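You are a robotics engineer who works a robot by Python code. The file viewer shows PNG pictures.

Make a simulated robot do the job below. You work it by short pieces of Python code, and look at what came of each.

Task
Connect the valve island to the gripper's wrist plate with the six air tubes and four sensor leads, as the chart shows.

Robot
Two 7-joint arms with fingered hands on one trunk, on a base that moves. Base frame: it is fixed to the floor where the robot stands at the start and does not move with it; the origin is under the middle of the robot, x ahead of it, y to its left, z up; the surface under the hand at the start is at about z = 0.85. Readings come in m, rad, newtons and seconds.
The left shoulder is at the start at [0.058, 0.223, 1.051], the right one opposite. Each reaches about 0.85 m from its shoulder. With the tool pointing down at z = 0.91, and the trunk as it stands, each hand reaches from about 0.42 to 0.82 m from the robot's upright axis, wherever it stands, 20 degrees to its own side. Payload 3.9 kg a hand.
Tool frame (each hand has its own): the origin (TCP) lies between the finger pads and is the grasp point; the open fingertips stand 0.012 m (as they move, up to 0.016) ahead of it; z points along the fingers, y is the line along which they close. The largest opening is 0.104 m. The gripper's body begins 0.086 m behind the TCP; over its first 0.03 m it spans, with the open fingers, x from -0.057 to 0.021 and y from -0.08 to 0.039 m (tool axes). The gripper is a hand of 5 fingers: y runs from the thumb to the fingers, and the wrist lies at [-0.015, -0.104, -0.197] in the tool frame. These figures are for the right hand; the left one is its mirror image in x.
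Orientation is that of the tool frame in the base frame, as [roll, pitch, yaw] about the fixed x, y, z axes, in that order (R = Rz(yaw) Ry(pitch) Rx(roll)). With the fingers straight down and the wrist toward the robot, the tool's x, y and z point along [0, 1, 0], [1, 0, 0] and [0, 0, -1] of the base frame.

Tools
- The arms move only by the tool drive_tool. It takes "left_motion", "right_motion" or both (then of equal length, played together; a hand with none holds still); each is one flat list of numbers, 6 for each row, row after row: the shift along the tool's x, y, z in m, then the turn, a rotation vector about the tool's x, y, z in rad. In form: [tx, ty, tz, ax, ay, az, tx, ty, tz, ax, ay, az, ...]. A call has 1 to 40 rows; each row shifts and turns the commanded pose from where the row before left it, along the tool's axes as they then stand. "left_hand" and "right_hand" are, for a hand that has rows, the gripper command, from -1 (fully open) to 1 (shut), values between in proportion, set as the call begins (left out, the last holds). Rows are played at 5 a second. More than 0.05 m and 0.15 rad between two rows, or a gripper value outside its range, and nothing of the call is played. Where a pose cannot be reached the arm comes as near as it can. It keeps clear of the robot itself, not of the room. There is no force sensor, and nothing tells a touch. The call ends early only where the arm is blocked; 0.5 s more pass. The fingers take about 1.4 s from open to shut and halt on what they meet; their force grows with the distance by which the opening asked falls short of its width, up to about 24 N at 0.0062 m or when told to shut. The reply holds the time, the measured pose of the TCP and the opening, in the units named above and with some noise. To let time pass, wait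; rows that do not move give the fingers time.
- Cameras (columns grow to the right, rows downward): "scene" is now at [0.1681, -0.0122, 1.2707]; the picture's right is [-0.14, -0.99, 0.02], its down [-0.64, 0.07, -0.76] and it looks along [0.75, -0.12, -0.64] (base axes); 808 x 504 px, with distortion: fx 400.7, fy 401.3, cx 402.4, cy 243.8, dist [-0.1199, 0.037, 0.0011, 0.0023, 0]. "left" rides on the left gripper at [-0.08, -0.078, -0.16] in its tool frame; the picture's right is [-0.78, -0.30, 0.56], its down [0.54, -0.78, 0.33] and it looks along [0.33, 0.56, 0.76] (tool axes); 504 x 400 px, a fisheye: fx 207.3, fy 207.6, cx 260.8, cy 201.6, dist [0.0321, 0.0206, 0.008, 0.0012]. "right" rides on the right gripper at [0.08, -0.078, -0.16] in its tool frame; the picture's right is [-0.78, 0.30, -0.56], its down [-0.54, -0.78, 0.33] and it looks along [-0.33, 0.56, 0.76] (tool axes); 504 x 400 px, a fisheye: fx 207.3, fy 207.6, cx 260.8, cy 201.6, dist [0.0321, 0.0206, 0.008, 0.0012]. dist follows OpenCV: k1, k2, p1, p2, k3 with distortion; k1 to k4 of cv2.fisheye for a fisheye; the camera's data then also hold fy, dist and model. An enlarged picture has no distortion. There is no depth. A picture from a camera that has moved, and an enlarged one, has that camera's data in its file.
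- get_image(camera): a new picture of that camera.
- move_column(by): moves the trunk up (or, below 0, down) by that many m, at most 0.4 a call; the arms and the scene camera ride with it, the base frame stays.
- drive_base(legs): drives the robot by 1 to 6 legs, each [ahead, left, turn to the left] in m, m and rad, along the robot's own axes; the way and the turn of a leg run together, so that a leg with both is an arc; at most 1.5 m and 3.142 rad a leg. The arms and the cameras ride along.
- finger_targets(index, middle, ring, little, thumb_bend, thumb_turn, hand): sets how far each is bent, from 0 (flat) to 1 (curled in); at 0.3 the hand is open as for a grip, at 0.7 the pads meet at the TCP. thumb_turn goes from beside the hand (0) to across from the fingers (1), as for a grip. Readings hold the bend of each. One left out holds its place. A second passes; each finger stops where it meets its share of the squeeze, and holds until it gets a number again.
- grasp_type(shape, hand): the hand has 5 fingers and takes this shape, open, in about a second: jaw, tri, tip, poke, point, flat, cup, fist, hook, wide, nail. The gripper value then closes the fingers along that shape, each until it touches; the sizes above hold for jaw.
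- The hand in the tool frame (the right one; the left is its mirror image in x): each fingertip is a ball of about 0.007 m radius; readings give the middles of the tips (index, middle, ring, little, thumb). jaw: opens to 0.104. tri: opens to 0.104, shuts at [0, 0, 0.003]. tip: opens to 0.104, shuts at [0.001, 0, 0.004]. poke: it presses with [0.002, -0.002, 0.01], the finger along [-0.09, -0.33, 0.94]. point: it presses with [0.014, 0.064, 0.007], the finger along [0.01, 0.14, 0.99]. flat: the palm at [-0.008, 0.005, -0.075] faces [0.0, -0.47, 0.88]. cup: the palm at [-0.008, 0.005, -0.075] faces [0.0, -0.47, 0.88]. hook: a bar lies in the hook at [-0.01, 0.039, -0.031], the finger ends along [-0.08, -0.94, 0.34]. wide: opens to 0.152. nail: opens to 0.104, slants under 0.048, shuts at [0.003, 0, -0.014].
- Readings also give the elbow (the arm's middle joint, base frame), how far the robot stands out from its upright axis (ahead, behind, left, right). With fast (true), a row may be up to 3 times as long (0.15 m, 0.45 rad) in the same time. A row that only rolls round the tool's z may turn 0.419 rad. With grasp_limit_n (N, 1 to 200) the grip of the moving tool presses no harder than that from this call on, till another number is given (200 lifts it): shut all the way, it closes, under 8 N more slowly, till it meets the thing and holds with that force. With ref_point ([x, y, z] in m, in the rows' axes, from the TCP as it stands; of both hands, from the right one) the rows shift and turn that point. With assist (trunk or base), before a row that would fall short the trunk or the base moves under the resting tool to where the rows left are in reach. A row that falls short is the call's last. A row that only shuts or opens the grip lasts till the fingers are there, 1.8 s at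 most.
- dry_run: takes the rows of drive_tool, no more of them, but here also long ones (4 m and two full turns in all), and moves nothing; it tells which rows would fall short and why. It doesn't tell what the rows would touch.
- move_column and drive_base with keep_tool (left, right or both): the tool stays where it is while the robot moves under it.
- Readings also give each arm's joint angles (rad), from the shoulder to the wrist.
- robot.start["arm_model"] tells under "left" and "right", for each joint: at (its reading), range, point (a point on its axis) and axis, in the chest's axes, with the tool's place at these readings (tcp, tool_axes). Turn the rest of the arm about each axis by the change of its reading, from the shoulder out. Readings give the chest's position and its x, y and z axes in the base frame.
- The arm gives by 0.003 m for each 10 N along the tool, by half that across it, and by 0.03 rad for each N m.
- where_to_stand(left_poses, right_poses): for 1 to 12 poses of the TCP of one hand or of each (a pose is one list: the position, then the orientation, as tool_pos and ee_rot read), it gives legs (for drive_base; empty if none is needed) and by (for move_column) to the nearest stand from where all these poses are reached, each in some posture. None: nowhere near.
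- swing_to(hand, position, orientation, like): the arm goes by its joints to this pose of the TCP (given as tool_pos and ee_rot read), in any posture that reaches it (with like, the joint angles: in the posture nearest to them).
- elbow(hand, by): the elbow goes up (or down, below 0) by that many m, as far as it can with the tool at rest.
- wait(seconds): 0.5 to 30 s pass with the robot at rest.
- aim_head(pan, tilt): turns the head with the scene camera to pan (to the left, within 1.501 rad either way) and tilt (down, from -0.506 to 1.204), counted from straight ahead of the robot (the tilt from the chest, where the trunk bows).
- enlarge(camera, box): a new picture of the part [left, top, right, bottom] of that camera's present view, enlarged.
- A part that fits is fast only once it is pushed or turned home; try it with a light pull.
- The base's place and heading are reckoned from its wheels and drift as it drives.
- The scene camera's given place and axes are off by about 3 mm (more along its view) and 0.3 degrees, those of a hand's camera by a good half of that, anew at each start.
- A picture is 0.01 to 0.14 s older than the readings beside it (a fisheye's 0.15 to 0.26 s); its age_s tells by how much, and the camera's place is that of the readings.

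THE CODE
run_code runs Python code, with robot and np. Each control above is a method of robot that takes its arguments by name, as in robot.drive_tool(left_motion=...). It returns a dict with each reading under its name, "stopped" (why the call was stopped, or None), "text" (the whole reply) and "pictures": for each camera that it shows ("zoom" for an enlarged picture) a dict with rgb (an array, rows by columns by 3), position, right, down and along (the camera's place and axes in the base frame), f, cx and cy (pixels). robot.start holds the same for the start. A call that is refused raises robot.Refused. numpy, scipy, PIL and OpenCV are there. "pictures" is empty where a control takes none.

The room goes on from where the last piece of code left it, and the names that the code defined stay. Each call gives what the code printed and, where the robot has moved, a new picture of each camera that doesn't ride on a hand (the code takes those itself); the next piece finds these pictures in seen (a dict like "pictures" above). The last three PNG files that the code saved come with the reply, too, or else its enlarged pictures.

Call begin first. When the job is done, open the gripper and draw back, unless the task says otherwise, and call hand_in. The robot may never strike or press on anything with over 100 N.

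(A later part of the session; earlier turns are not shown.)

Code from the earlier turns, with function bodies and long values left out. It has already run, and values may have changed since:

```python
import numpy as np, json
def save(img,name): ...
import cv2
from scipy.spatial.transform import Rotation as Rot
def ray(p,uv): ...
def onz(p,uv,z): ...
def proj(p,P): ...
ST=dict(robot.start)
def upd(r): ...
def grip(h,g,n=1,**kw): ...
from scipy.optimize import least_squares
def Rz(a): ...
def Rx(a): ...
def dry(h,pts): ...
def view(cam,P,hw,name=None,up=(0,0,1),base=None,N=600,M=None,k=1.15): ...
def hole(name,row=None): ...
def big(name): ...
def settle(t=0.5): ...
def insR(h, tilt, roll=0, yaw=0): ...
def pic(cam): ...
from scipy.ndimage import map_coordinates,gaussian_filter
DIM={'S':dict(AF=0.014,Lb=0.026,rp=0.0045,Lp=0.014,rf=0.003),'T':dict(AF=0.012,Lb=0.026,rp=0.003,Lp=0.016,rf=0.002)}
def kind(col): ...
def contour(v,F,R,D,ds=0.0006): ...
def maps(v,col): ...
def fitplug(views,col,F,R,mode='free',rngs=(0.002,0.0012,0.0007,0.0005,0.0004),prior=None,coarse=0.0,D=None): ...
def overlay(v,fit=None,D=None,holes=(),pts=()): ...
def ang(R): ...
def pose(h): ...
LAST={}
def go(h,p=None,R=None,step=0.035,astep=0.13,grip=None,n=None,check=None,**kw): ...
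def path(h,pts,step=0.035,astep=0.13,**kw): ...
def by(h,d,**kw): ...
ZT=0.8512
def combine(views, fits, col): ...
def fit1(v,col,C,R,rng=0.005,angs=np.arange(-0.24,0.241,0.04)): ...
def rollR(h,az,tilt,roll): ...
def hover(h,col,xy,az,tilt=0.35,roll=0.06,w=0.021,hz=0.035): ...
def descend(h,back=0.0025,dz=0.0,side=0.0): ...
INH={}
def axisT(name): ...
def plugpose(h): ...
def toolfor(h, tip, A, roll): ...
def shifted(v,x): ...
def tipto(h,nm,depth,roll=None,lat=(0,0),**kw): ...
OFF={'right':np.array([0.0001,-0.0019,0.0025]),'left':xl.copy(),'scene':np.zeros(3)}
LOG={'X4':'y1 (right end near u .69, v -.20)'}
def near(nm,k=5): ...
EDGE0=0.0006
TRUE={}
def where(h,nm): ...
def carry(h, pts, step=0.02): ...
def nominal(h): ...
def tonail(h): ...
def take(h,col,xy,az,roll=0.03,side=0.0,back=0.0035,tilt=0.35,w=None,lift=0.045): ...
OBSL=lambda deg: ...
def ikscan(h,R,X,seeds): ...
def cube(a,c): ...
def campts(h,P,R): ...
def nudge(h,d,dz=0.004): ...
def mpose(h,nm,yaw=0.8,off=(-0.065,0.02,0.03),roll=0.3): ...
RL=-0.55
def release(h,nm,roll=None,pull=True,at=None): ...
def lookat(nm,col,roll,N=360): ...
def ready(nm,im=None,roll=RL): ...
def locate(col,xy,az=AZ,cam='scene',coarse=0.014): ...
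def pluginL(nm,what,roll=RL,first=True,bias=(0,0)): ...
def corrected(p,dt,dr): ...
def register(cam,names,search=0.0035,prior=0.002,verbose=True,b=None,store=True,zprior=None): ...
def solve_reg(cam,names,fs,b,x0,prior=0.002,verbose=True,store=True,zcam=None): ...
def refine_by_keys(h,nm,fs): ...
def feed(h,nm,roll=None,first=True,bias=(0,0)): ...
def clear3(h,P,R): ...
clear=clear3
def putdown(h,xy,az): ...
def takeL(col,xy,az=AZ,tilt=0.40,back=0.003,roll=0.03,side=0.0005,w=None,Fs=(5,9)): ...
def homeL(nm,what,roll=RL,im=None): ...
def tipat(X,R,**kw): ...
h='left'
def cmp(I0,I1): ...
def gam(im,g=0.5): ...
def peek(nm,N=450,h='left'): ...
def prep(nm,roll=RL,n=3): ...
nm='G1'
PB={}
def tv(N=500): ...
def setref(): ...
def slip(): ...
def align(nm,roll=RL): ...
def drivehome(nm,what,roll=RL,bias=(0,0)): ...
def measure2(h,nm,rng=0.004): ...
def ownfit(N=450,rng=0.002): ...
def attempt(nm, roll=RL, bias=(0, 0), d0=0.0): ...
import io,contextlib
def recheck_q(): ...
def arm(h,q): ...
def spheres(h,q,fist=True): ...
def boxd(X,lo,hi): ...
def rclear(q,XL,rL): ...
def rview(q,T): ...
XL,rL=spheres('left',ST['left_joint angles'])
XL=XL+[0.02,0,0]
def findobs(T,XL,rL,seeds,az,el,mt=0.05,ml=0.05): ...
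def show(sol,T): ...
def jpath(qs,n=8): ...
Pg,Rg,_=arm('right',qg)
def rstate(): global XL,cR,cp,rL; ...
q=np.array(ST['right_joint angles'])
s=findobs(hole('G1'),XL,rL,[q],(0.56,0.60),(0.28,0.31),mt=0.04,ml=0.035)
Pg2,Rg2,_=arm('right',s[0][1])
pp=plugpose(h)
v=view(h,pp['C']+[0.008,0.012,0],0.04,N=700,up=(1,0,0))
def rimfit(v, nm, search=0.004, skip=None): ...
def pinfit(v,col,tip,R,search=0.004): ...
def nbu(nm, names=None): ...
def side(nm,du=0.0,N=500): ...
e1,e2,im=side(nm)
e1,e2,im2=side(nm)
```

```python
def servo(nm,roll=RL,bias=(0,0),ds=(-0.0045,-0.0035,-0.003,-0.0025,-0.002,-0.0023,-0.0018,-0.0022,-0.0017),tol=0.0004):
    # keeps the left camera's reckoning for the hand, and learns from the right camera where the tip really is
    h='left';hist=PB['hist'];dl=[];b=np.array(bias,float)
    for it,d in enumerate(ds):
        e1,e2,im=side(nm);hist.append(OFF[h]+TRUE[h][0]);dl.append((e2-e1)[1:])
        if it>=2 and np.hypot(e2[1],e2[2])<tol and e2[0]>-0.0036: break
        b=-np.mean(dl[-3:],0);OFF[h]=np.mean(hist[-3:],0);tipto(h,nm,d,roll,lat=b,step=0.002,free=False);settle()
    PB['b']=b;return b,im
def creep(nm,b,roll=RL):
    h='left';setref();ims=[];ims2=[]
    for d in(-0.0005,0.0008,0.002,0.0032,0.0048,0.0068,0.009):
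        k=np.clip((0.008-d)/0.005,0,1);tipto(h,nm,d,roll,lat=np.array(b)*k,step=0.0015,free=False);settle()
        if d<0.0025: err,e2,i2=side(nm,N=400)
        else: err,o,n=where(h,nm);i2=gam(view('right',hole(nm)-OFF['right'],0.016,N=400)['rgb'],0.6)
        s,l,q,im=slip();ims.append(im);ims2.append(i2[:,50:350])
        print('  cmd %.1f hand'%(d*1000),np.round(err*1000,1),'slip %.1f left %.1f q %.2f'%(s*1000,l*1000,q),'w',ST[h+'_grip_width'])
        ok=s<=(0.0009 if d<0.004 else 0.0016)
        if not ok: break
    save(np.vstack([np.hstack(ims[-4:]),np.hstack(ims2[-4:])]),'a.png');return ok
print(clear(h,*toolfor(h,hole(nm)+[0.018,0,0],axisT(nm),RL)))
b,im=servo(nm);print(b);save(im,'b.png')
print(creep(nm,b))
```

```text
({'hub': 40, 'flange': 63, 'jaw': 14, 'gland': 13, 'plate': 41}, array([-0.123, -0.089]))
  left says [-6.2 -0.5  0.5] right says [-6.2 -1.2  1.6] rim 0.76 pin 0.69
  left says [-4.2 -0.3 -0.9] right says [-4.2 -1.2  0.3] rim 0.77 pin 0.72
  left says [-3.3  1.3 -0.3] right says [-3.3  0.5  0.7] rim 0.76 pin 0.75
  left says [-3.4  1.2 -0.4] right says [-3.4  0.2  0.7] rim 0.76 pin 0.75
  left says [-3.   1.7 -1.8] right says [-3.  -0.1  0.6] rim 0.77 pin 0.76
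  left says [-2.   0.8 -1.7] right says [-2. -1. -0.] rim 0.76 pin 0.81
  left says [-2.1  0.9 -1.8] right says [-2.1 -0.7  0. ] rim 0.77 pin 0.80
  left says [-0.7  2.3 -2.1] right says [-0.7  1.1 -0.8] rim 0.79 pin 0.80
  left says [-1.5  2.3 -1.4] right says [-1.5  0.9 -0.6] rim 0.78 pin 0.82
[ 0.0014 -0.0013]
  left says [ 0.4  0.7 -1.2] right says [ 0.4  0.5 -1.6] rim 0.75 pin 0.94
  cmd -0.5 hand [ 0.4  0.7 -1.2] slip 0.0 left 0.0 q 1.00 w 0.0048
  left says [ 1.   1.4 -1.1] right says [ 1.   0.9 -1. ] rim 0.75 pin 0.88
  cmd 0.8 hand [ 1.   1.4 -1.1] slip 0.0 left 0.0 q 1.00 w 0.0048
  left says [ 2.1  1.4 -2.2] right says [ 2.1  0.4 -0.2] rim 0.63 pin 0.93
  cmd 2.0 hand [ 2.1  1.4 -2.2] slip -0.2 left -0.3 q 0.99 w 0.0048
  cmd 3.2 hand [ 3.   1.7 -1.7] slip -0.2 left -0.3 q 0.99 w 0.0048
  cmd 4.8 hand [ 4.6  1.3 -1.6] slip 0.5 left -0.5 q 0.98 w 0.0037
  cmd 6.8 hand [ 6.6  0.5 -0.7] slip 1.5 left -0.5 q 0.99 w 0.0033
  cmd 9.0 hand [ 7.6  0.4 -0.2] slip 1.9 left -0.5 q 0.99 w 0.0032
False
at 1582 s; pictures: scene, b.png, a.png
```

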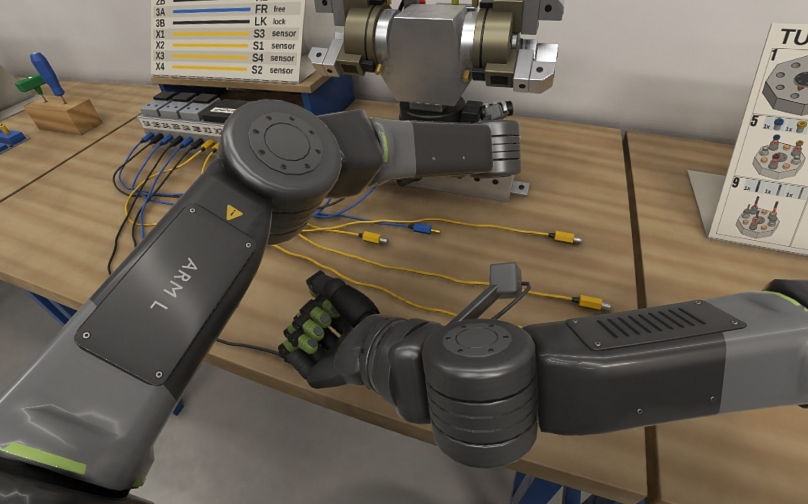

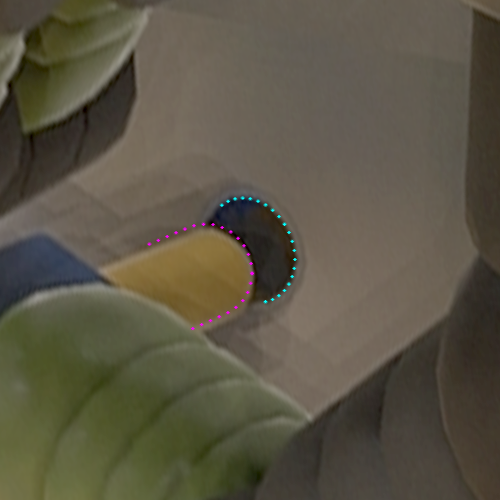

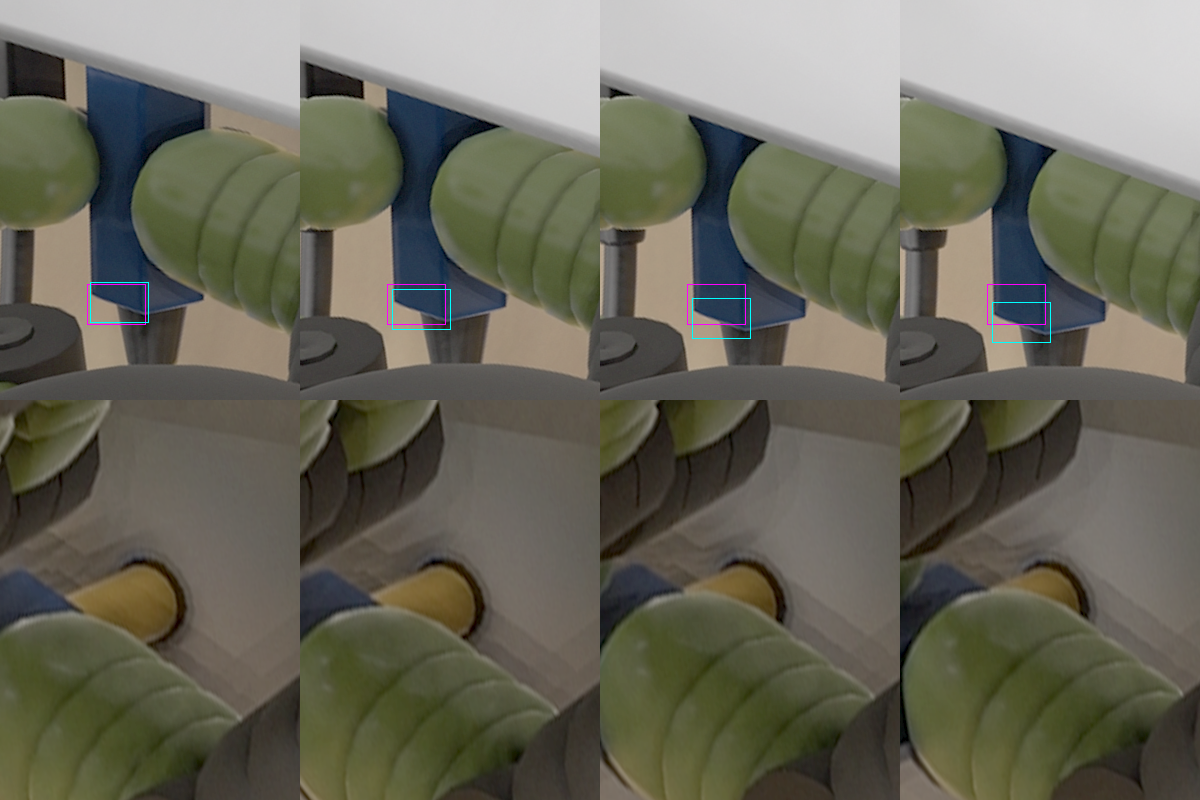

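```python
def both(nm,N=400):
    err,o,n=where('left',nm);s,l,q,im=slip();i2=gam(view('right',hole(nm)-[0.008,0,0]-OFF['right'],0.024,N=N)['rgb'],0.6)
    P,R=pose('left');c,vr=clear('left',P+OFF['left']+o,R)
    print('  hand',np.round(err*1000,1),'slip %.1f left %.1f q %.2f depth %.1f'%(s*1000,l*1000,q,(err[0]-s)*1000),'w',ST['left_grip_width'],'lag %.1f'%(-o[0]*1000),'clear',min(c.values()))
    return np.vstack([cv2.copyMakeBorder(im,0,0,50,50,0),i2]),err[0]-s,min(c.values())
grip(h,1.0,2,grasp_limit_n=16,free=False);settle();ims=[both(nm)[0]]
for d in(0.012,0.015):
    tipto(h,nm,d,RL,lat=(0.0004,-0.0003),step=0.0015,free=False);settle();im,dep,c=both(nm);ims.append(im)
    if ST['left_grip_width']<0.002 or c<9: break
save(np.hstack(ims),'a.png')
```

```text
hand [ 7.6  0.3 -0.8] slip 2.3 left -2.7 q 0.95 depth 5.3 w 0.0028 lag 1.4 clear 19
  hand [9.3 0.9 0.5] slip 2.3 left -2.0 q 0.90 depth 7.0 w 0.0025 lag 2.7 clear 17
  hand [14.  -0.9  0.2] slip -2.0 left -2.9 q 0.67 depth 16.0 w 0.0031 lag 1.0 clear 15
at 1587 s; pictures: scene, a.png
```

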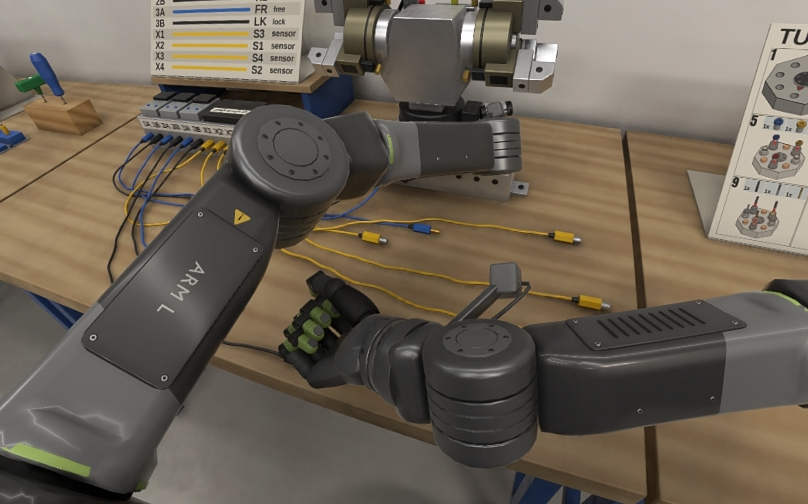

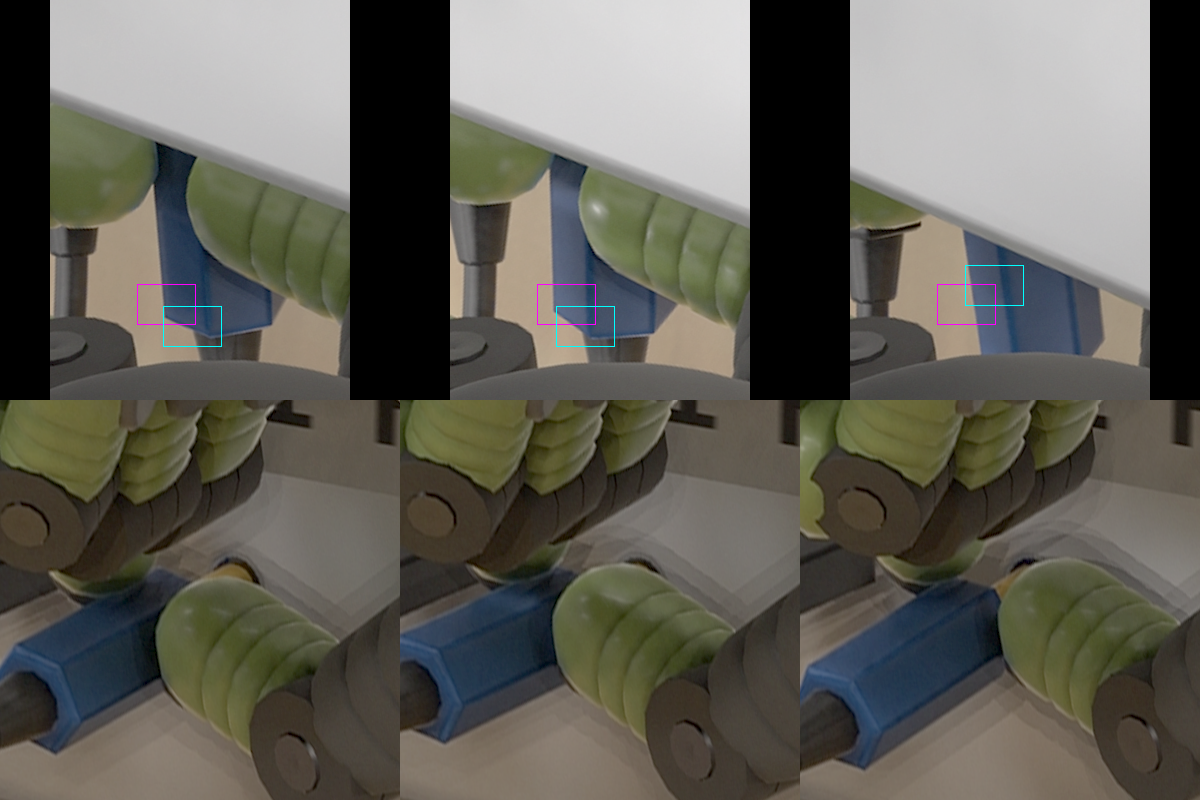

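```python
v=view('right',hole(nm)-[0.02,0,0.003]-OFF['right'],0.03,N=700);v2=view('left',hole(nm)-[0.03,0,0]-OFF['left'],0.03,N=700,up=(1,0,0))
print(ST['left_fingertips'],ST['left_grip_width'])
save(np.hstack([gam(v['rgb'],0.6),gam(v2['rgb'],0.6)]),'a.png')
```

```text
[[-0.0032, 0.0097, -0.0132], [0.0078, -0.0036, -0.0583], [0.0251, -0.0044, -0.0647], [0.0372, -0.0048, -0.07], [-0.0046, -0.0117, -0.0143]] 0.0031
at 1587 s; pictures: a.png
```

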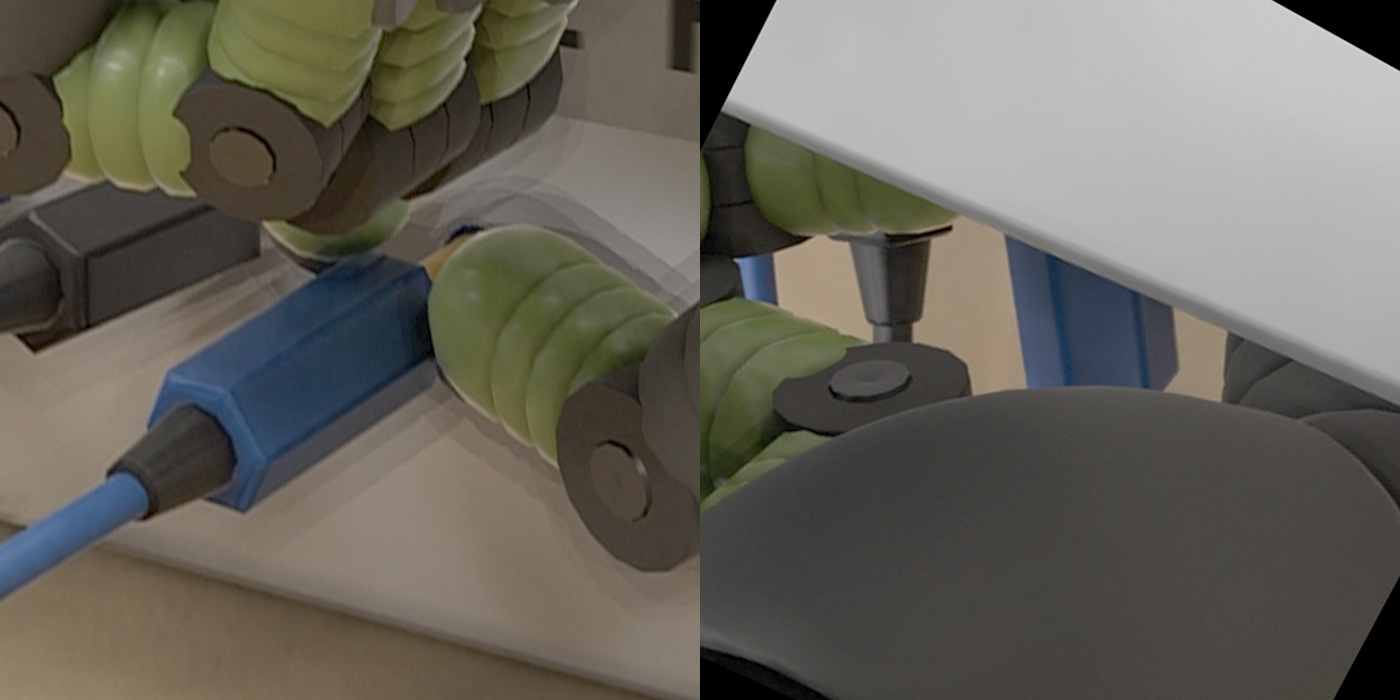

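```python
ROUT=[(Pg+[0,-0.08,0.012],Rg),(np.array([0.44,-0.15,1.0]),Rg),(np.array([0.46,-0.22,1.02]),Rg),(np.array([0.49,-0.29,1.07]),Rg),(np.array([0.52,-0.36,1.12]),Rg)]
by(h,[-0.02,0,0],step=0.003,free=False);settle();print(ST['left_grip_width'])
v=view('right',hole(nm)-[0.035,0,0.003]-OFF['right'],0.04,N=600);save(gam(v['rgb'],0.6),'a.png')
path('right',ROUT,step=0.02,astep=0.08);rstate();print(ST['left_grip_width'])
```

```text
0.0026
[ 2.02  1.22 -1.43  1.91 -0.68  1.07 -0.37] elbow [ 0.236 -0.736  1.096] {} chest 1.0621
0.0001
at 1595 s; pictures: scene, a.png
```

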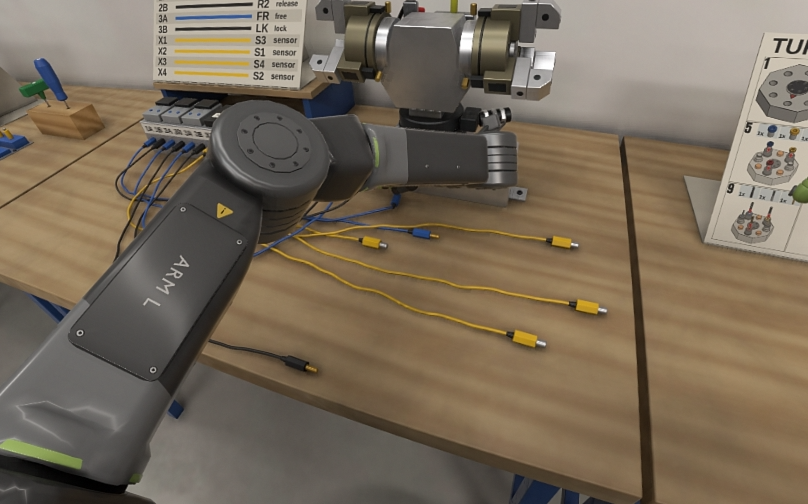

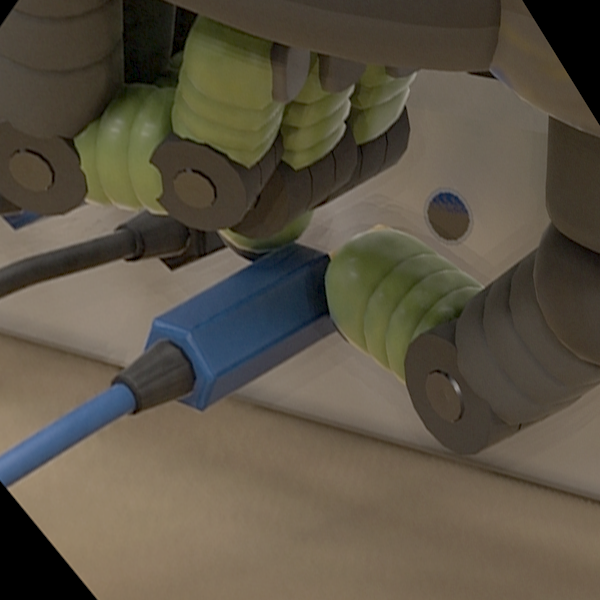

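```python
grip(h,0.6,3)
P,R=pose(h);path(h,[(P+[-0.03,0,0.035],R),(P+[-0.06,0.03,0.08],insR(h,0.35,0,-0.8))],step=0.015,astep=0.1);settle()
p=pic('scene');X=onz(p,(396,199),ZT+0.006)[0];print(X)
register('left',near(nm),verbose=True);register('scene',near(nm,7))
vs=[shifted(view(c,X,0.045,N=600,up=(1,0,0)),OFF[c]) for c in('left','scene')]
save(np.hstack([v['rgb'] for v in vs]),'a.png')
```

```text
[0.7259 0.0386 0.8572]
reg left [-1.7  0.4 -1.4] change [1.3 1.2 0.2] turn [ 0.6  0.  -2.3] 5 of 5 mrad 0.12 
reg scene [ 0.1  0.  -1.7] change [-0.1  0.1 -0. ] turn [ 0.  0. -0.] 7 of 7 mrad 0.04
at 1604 s; pictures: scene, a.png
```

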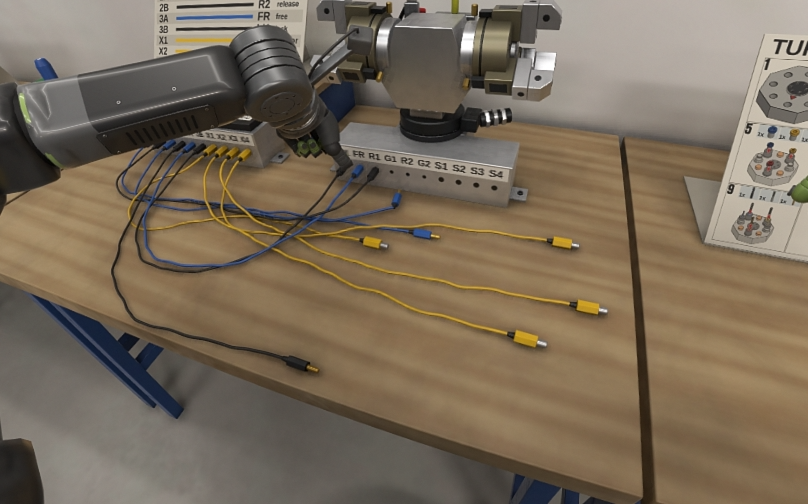

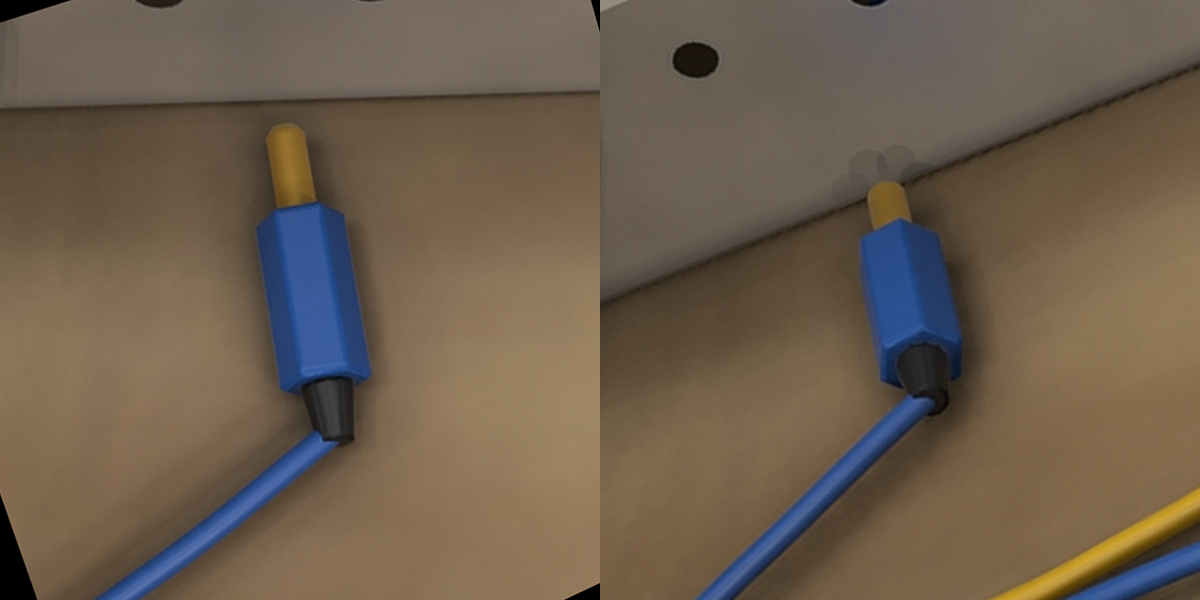

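```python
C=np.array([0.725,0.037,ZT+0.006]);R0=Rz(np.radians(5))
fs=[fit1(v,'b',C,R0,0.006) for v in vs];X,Ra,e=combine(vs,fs,'b');fb=fitplug(vs,'b',X,Ra,rngs=(0.0007,0.0005,0.0004));print(fb['C'],ang(fb['R']),fb['inl'])
upd(robot.grasp_type(shape='tip',hand='left'));grip('left',1-0.021/0.052,3)
az=np.arctan2(fb['R'][1,0],fb['R'][0,0]);Ck=fb['C']-OFF['left'];Rk=rollR('left',az-0.1,0.3,-0.12)
pts=[Ck+[-0.03,-0.01,0.06],Ck+[-0.003,0,0.03],Ck+[-0.002,0,0.016]]
print(dry('left',[(x,Rk) for x in pts+[Ck+[0,0,0.006]]]).split('\n')[0],[clear('left',x,Rk)[0] for x in pts])
if min(min(clear('left',x,Rk)[0].values()) for x in pts)>9:
    for x in pts: tipat(x,Rk,step=0.012,astep=0.1)
    settle();print(LAST['left'][0])
v=view('left',Ck+[0,0.02,0.015],0.05,N=600,up=(1,0,0));save(gam(v['rgb'],0.65),'a.png')
```

```text
[0.7244 0.0372 0.8551] [ 8.8 -0.6  1.7] 0.898989898989899
every row is in reach [{'hub': 68, 'flange': 147, 'jaw': 52, 'gland': 124, 'plate': 146}, {'hub': 38, 'flange': 106, 'jaw': 13, 'gland': 84, 'plate': 114}, {'hub': 36, 'flange': 95, 'jaw': 8, 'gland': 73, 'plate': 100}]
at 1607 s; pictures: scene, a.png
```

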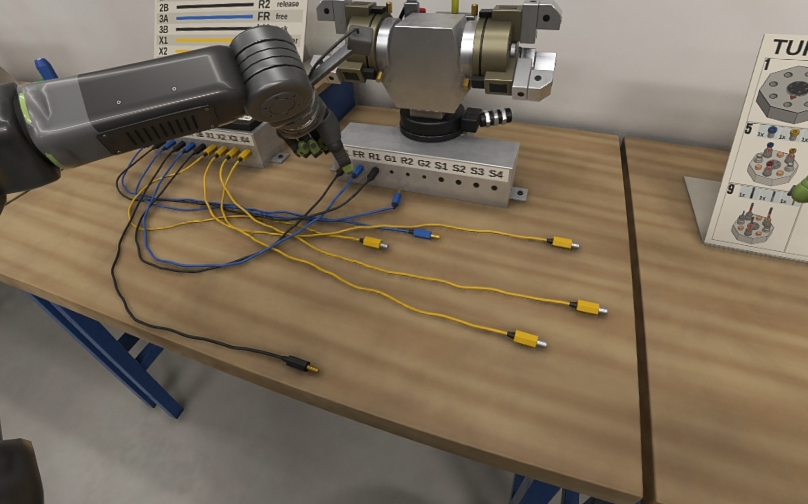

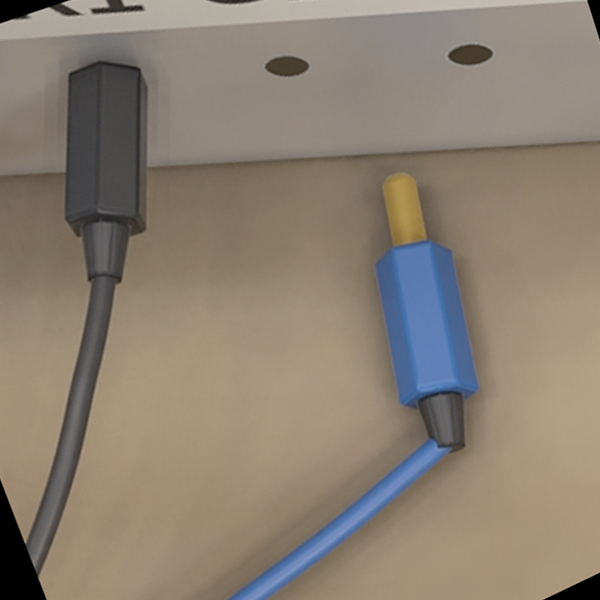

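```python
Rk=rollR('left',az-0.15,0.46,-0.12)
cs=[min(clear('left',x-Rk@np.array([0,0,0.004]),Rk)[0].values()) for x in pts+[Ck+[0,0,0.004]]];print(cs,dry('left',[(x,Rk) for x in pts+[Ck+[0,0,0.006]]]).split('\n')[0])
if min(cs)>12:
    for x in pts: tipat(x,Rk,step=0.012,astep=0.1)
    settle();print(LAST['left'][0])
v=view('left',Ck+[0,0.02,0.015],0.05,N=600,up=(1,0,0));v2=view('right',Ck+[0,0.01,0.025],0.06,N=600);save(np.hstack([gam(v['rgb'],0.65),gam(v2['rgb'],0.65)]),'a.png')
```

```text
[86, 49, 45, 43] every row is in reach
[-0.0001  0.0002 -0.0005]
at 1613 s; pictures: scene, a.png
```

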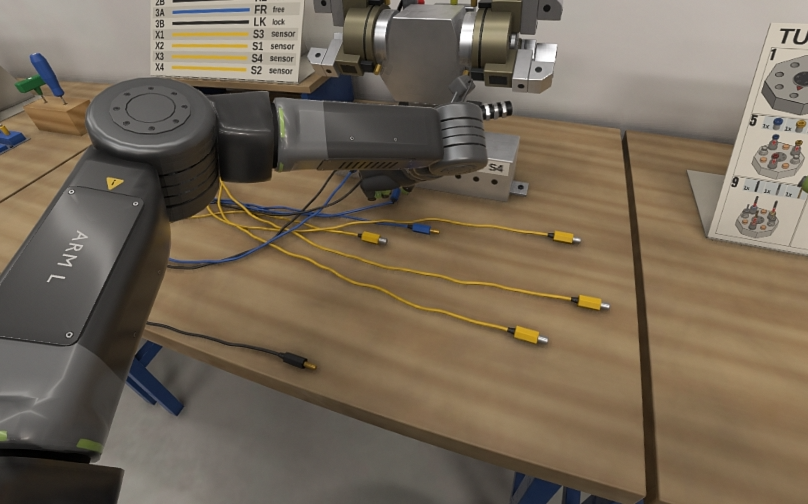

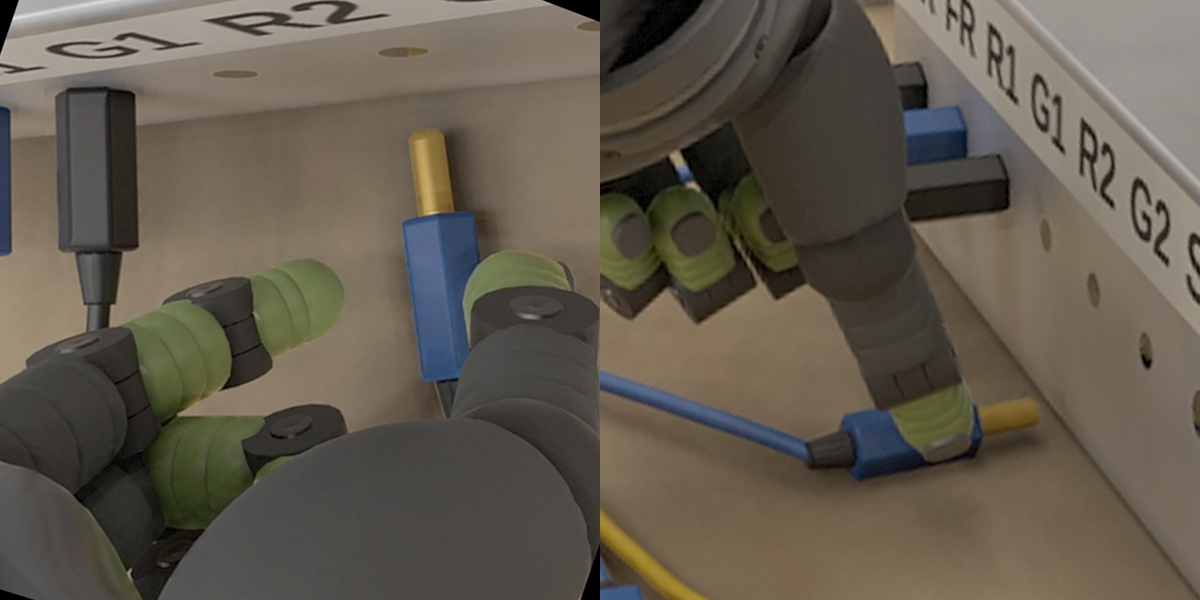

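```python
tipat(Ck+[-0.002,0,0.0035],Rk,step=0.003,free=False);settle();print(LAST['left'][0])
grip('left',1.0,1,grasp_limit_n=4,free=False);settle();print(ST['left_grip_width'])
a=gam(view('right',Ck+[0,0.0,0.01],0.05,N=450)['rgb'],0.65)
by('left',[0,0,0.001],free=False)
Cn=np.array([0.708,0.0,Ck[2]]);Rn=Rz(-0.5)@Rk
tipat(Ck+[-0.012,-0.02,0.0045],Rz(-0.15)@Rk,step=0.004,astep=0.04,free=False);tipat(Cn+[0,0,0.0045],Rn,step=0.004,astep=0.04,free=False);print(ST['left_grip_width'])
by('left',[0,0,-0.001],free=False);grip('left',0.6,3);by('left',[-0.01,0,0.04],step=0.012);tonail('left');settle()
f,v=locate('b',Cn[:2],az-0.5,'left',0.014)
save(np.hstack([a,cv2.resize(overlay(v,f),(450,450)),gam(view('right',Cn+[0,0.0,0.01],0.06,N=450)['rgb'],0.65)]),'a.png')
```

```text
[-0.0011 -0.001   0.0007]
0.001
0.0031
located [ 0.716  -0.0044  0.8572] -27.2 0.69
at 1630 s; pictures: scene, a.png
```

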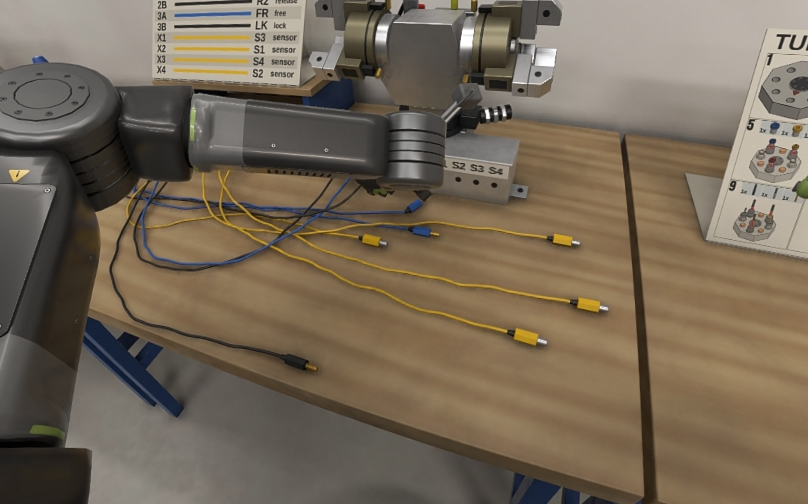

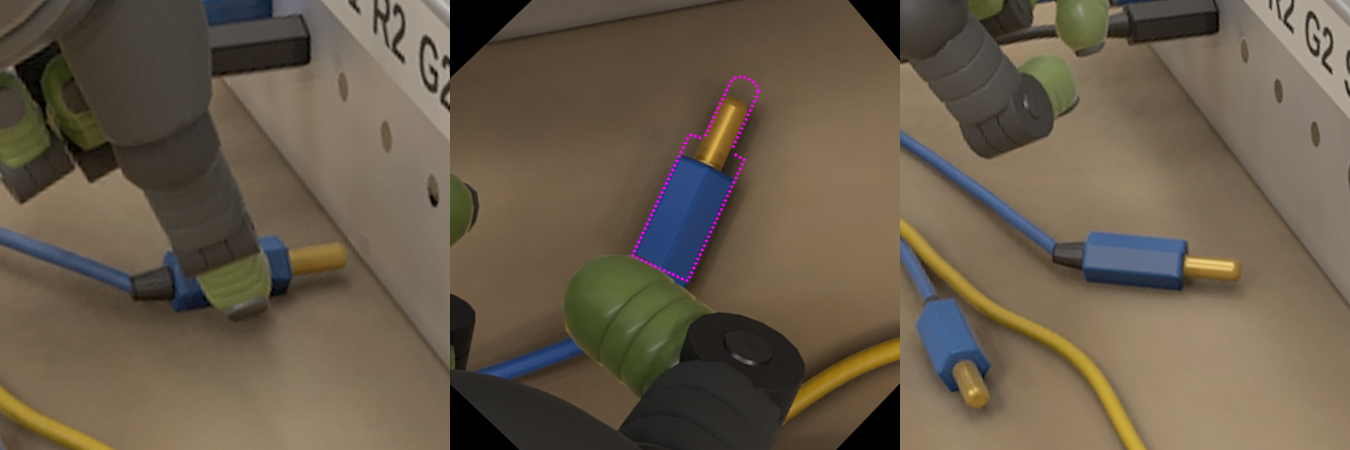

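```python
f,v=locate('b',(0.712,-0.002),np.radians(-27),'scene',0.008)
v,f=hover('left','b',f['C'][:2],f['az'],tilt=0.42,roll=0.03,w=0.019,hz=0.035)
v2,f2=descend(h,side=0.0,back=0.005,dz=-0.0012)
X=f2['C'];a=gam(view('right',X+[0,0,0.006],0.028,N=450)['rgb'],0.65)
grip(h,1.0,1,grasp_limit_n=5);settle();print(ST['left_grip_width'],ST['left_fingertips'][0],ST['left_fingertips'][4])
b_=gam(view('right',X+[0,0,0.006],0.028,N=450)['rgb'],0.65)
by(h,[0,0,0.012],step=0.004,free=False);settle();print(ST['left_grip_width'])
grip(h,1.0,2,grasp_limit_n=9);settle(0.7);print(ST['left_grip_width'],ST['left_fingertips'][0],ST['left_fingertips'][4])
c_=gam(view('right',X+[0,0,0.018],0.028,N=450)['rgb'],0.65)
INH[h]=(np.array([-0.006,-0.0016,-0.0088]),rollR(h,0,0.28,0).T)
save(np.vstack([np.hstack([overlay(v2,f2),a]),np.hstack([b_,c_])]),'a.png')
```

```text
located [ 0.7094 -0.0016  0.8572] -27.2 0.81
hover [ 0.7117 -0.0029  0.8572] [-27.1  -0.    0.1] 0.85 w 0.0199
down [ 0.7125 -0.0027  0.8572] [-26.6   0.   -0.1] 0.99 [-0.0006 -0.0017  0.0004] [-0.0034, 0.0167, -0.0143] [-0.0034, -0.0183, -0.0146]
0.0074 [-0.0043, 0.0087, -0.0135] [-0.0026, -0.0144, -0.015]
0.0063
0.0058 [-0.0042, 0.0088, -0.013] [-0.0031, -0.0128, -0.014]
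at 1639 s; pictures: scene, a.png
```

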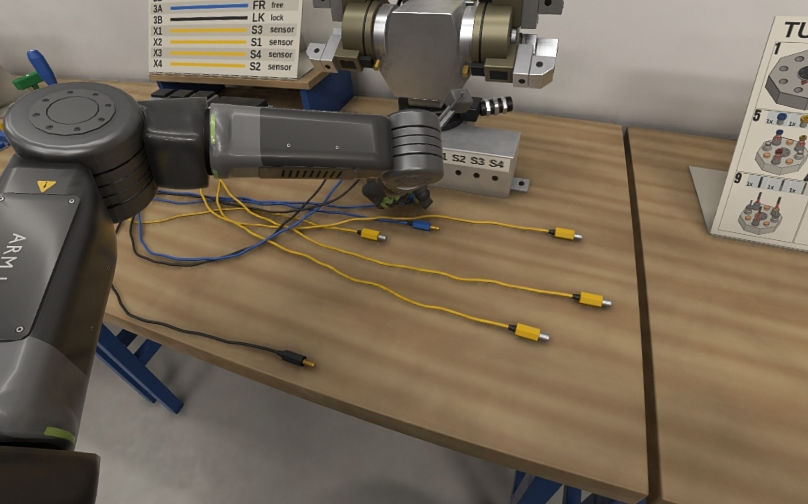

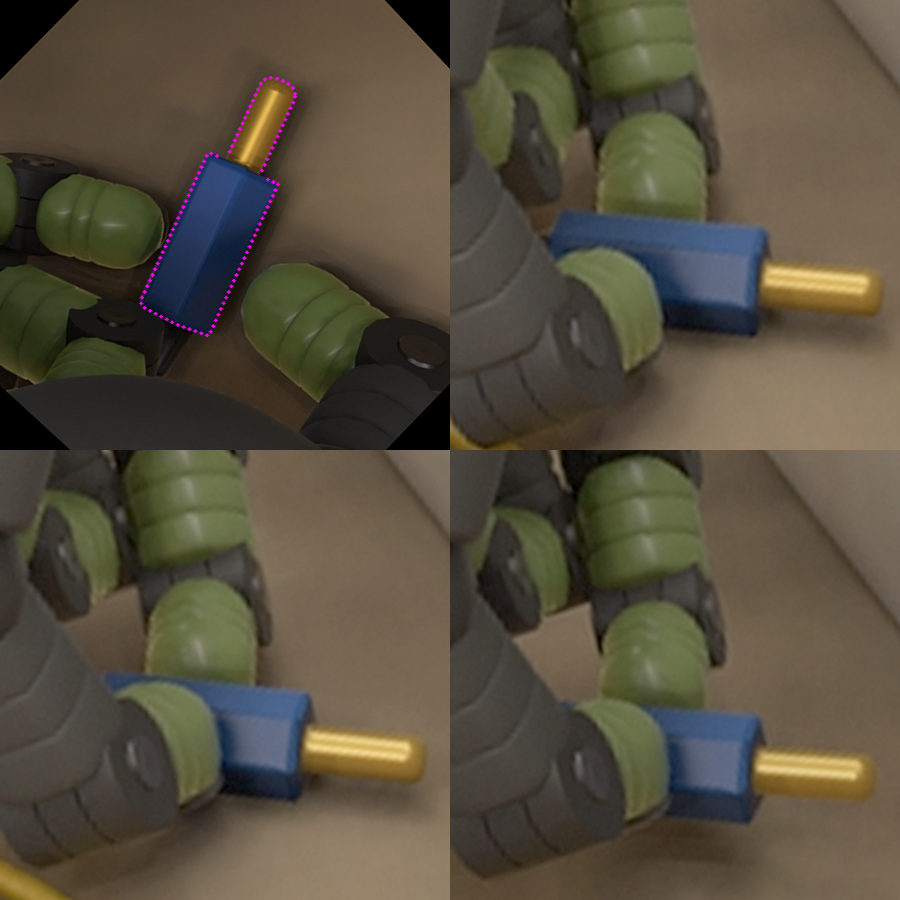

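```python
RIN=[(np.array([0.49,-0.29,1.07]),Rg),(np.array([0.46,-0.22,1.02]),Rg),(np.array([0.44,-0.15,1.0]),Rg),(Pg+[0,-0.08,0.012],Rg),(Pg+[0,-0.02,0.003],Rg),(Pg2,Rg2)]
def rin(dv=0.0):
    for P_,R_ in RIN:
        go('right',P_+[0,dv,0],R_,step=0.02,astep=0.08)
        with contextlib.redirect_stdout(io.StringIO()): c=rstate()
        if c<0.022: print('right: too close');rstate();return False
    settle();rstate();return True
def rout(dv=0.0): path('right',[(Pg+[0,dv-0.02,0.003],Rg)]+[(P_+[0,dv,0],R_) for P_,R_ in ROUT],step=0.02,astep=0.08);rstate()
by(h,[-0.015,0,0.04],step=0.012)
ok=carry('left',[(0.64,0.015,0.915,-0.7)],step=0.015);print(ST['left_grip_width'])
ready(nm,None,RL)
tipto(h,nm,-0.058,RL,lat=(0,0.025),step=0.02,astep=0.1);tipto(h,nm,-0.057,RL,step=0.012,free=False)
if rin() and align(nm):
    e1,e2,im=side(nm);print(ST['left_grip_width']);save(np.hstack([im,cv2.resize(PB['im0'],(500,500))]),'b.png')
```

```text
0.0058
{'hub': 119, 'flange': 175, 'jaw': 121, 'gland': 183, 'plate': 183} every row is in reach
reg left [-0.9  2.2 -2.1] change [ 0.9  1.7 -0.7] turn [-0.2 -0.   0.3] 5 of 5 mrad 0.11 
reg scene [-0.  -0.  -1.6] change [-0.1 -0.1  0. ] turn [-0. -0.  0.] 7 of 7 mrad 0.08 
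offs {'left': array([-0.9,  2.2, -2.1]), 'scene': array([-0. , -0. , -1.6])}
resid [0. 0.] in hand [-0.0063 -0.0023 -0.0078] was [-0.006  -0.0016 -0.0088] turn [-1.7  2.2 -2.5] [0.86, 0.61, 0.74]
every row is in reach
[({'hub': 57, 'flange': 90, 'jaw': 29, 'gland': 56, 'plate': 51}, array([-0.123, -0.088])), ({'hub': 50, 'flange': 84, 'jaw': 21, 'gland': 46, 'plate': 51}, array([-0.123, -0.088]))]
[ 1.71  0.14 -1.64  2.13 -2.69  0.77  1.21] elbow [ 0.44  -0.458  1.04 ] {'table': 38, 'body': 59, 'left': 29} chest 1.0563
reg left [-2.1  1.1 -2.4] change [-1.3 -1.1 -0.3] turn [ 0.1 -0.  -3.1] 5 of 5 mrad 0.11 
recheck tip mm [0.  0.9 1.3] axis deg [-0.2  2.   2.9] 0.82 w 0.0054
reg left [-2.8  0.3 -1.7] change [-0.7 -0.8  0.7] turn [-0.8 -0.  -9.5] 5 of 5 mrad 0.24 
recheck tip mm [ 0. -0. -0.] axis deg [-0.   0.   0.1] 0.83 w 0.0054
recheck tip mm [0. 0. 0.] axis deg [-0.   0.1  0.1] 0.84 w 0.0054
vo [ 0.   0.3  1.  -0.6 -0.6 10.5] 246 sd [0.1  0.09] edge 6.3 (0.04)
  left says [-8.9  0.4  1.2] right says [-8.9  5.7 -3.1] rim 0.03 pin 0.37
0.0054
at 1663 s; pictures: scene, a.png, b.png
```

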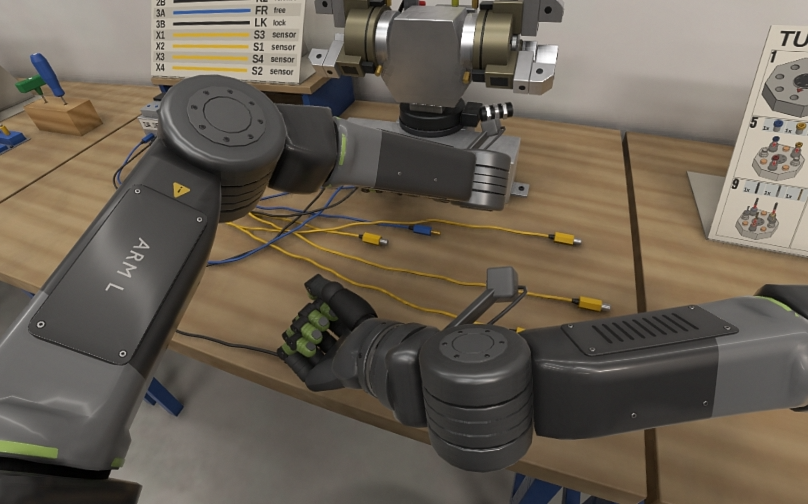

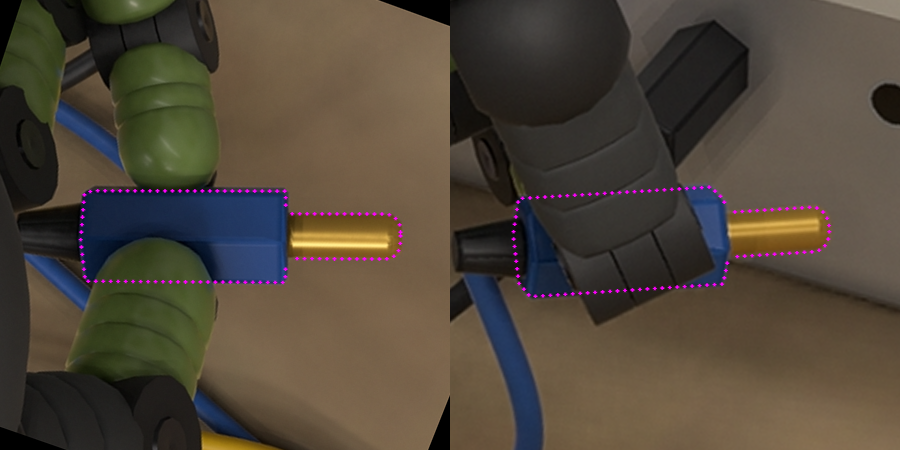

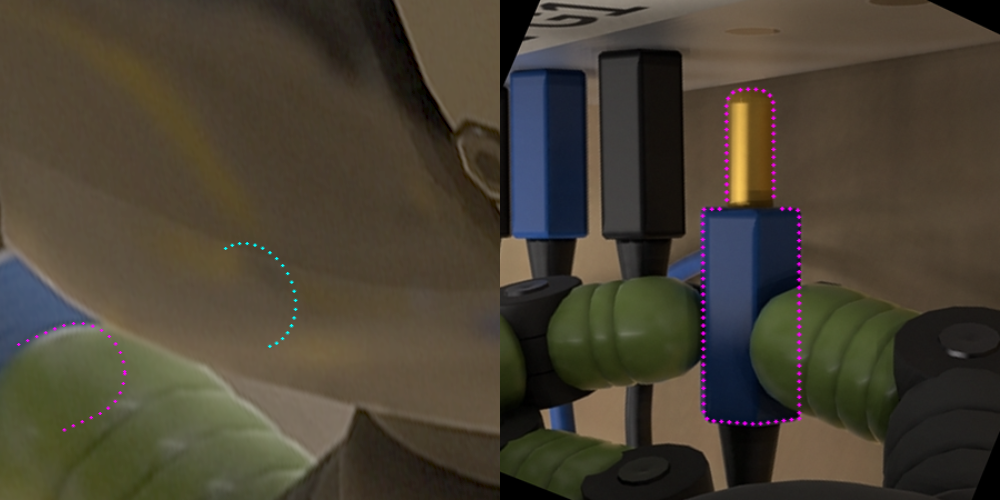

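```python
OFF['right']=np.zeros(3)
by('right',[0,0,-0.035],step=0.012);settle();rstate()
v=view('right',hole(nm),0.05,N=700);save(gam(v['rgb'],0.6),'a.png')
```

```text
[ 1.59  0.14 -1.66  2.11 -2.78  0.77  1.17] elbow [ 0.437 -0.461  1.001] {'table': 4, 'body': 60, 'left': 60} chest 1.0563
at 1665 s; pictures: scene, a.png
```

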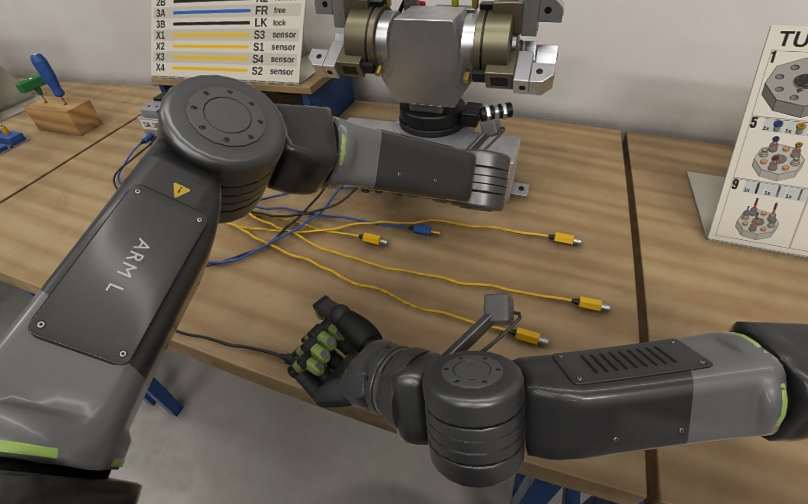

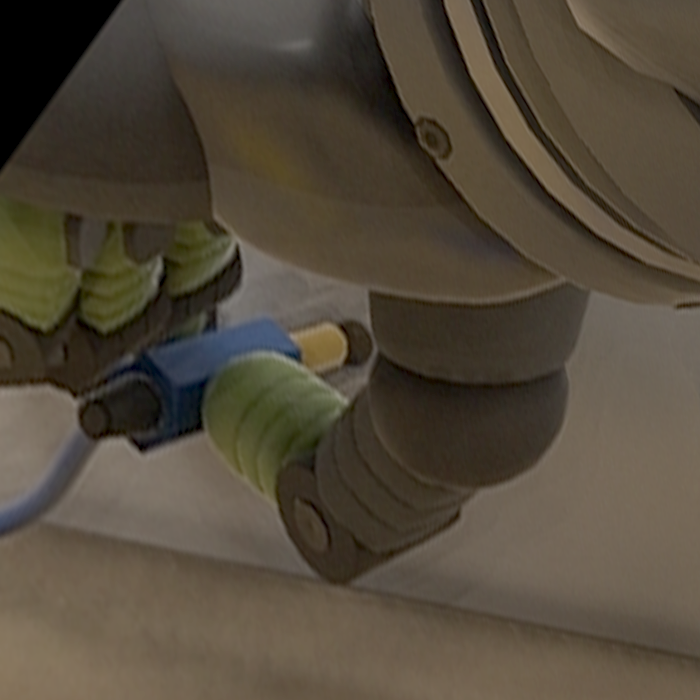

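```python
def nbdepth(nm,names):
    # how far the seated plugs' rears are seen behind where they should be; + means the tip is further in than reckoned
    h='left';where(h,nm);o,dr,n=TRUE[h];out=[];ims=[]
    for nb in names:
        col=LOG[nb][0];A=axisT(nb);C=hole(nb)-A[:,0]*0.027;tip=plugpose(h)['tip'];off=OFF[h]+o+np.cross(dr,C-tip)
        v=shifted(view(h,C-off,0.014,N=280,up=(1,0,0)),off);D=dict(DIM[kind(col)]);D['Lp']=0.0005;D['rf']=0.0002;best=None
        for rl in(0.55,0.9,0.2):
            X,q,nn,k,_=contour(v,hole(nb),A@Rx(rl),D,0.0002);ok=(q[:,1]>60)&(k==0);X,q,nn=X[ok],q[ok],nn[ok]
            g=maps(v,col)[0];S=np.array([[i,j] for i in range(-15,16) for j in range(-25,26)],float);w=np.where(np.abs(nn[:,1])>0.7,4,1)
            pr=lambda o_: map_coordinates(g,[q[None,:,1]+S[:,1,None]+nn[None,:,1]*o_,q[None,:,0]+S[:,0,None]+nn[None,:,0]*o_],order=1,mode='nearest')
            t=(np.clip(pr(-2)-pr(2),0,0.3)*w).sum(1)/w.sum();j=np.argmax(t)
            if best is None or t[j]>best[0]: best=(t[j],S[j],q+S[j])
        im=gam(v['rgb'],0.6)
        for a in best[2][::3]: cv2.circle(im,(int(a[0]),int(a[1])),1,(255,0,255),-1)
        ims.append(im);out.append([best[1][1]*0.1-0.2,best[1][0]*0.1,best[0]/0.3])
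    print('  rears (back, right, score)',np.round(out,2).tolist());return np.array(out),np.hstack(ims)
o_,im2=nbdepth(nm,['FR','R1']);save(im2,'b.png')
e1,e2,im=side(nm);e1,e2,im=side(nm);save(im,'a.png')
```

```text
rears (back, right, score) [[1.7, -0.7, 0.88], [1.2, -0.1, 0.47]]
  left says [-8.9  0.8  0.8] right says [-8.9 -3.9  1.4] rim 0.67 pin 0.49
  left says [-8.9  0.8  0.8] right says [-8.9 -3.8  1.4] rim 0.67 pin 0.48
at 1665 s; pictures: b.png, a.png
```

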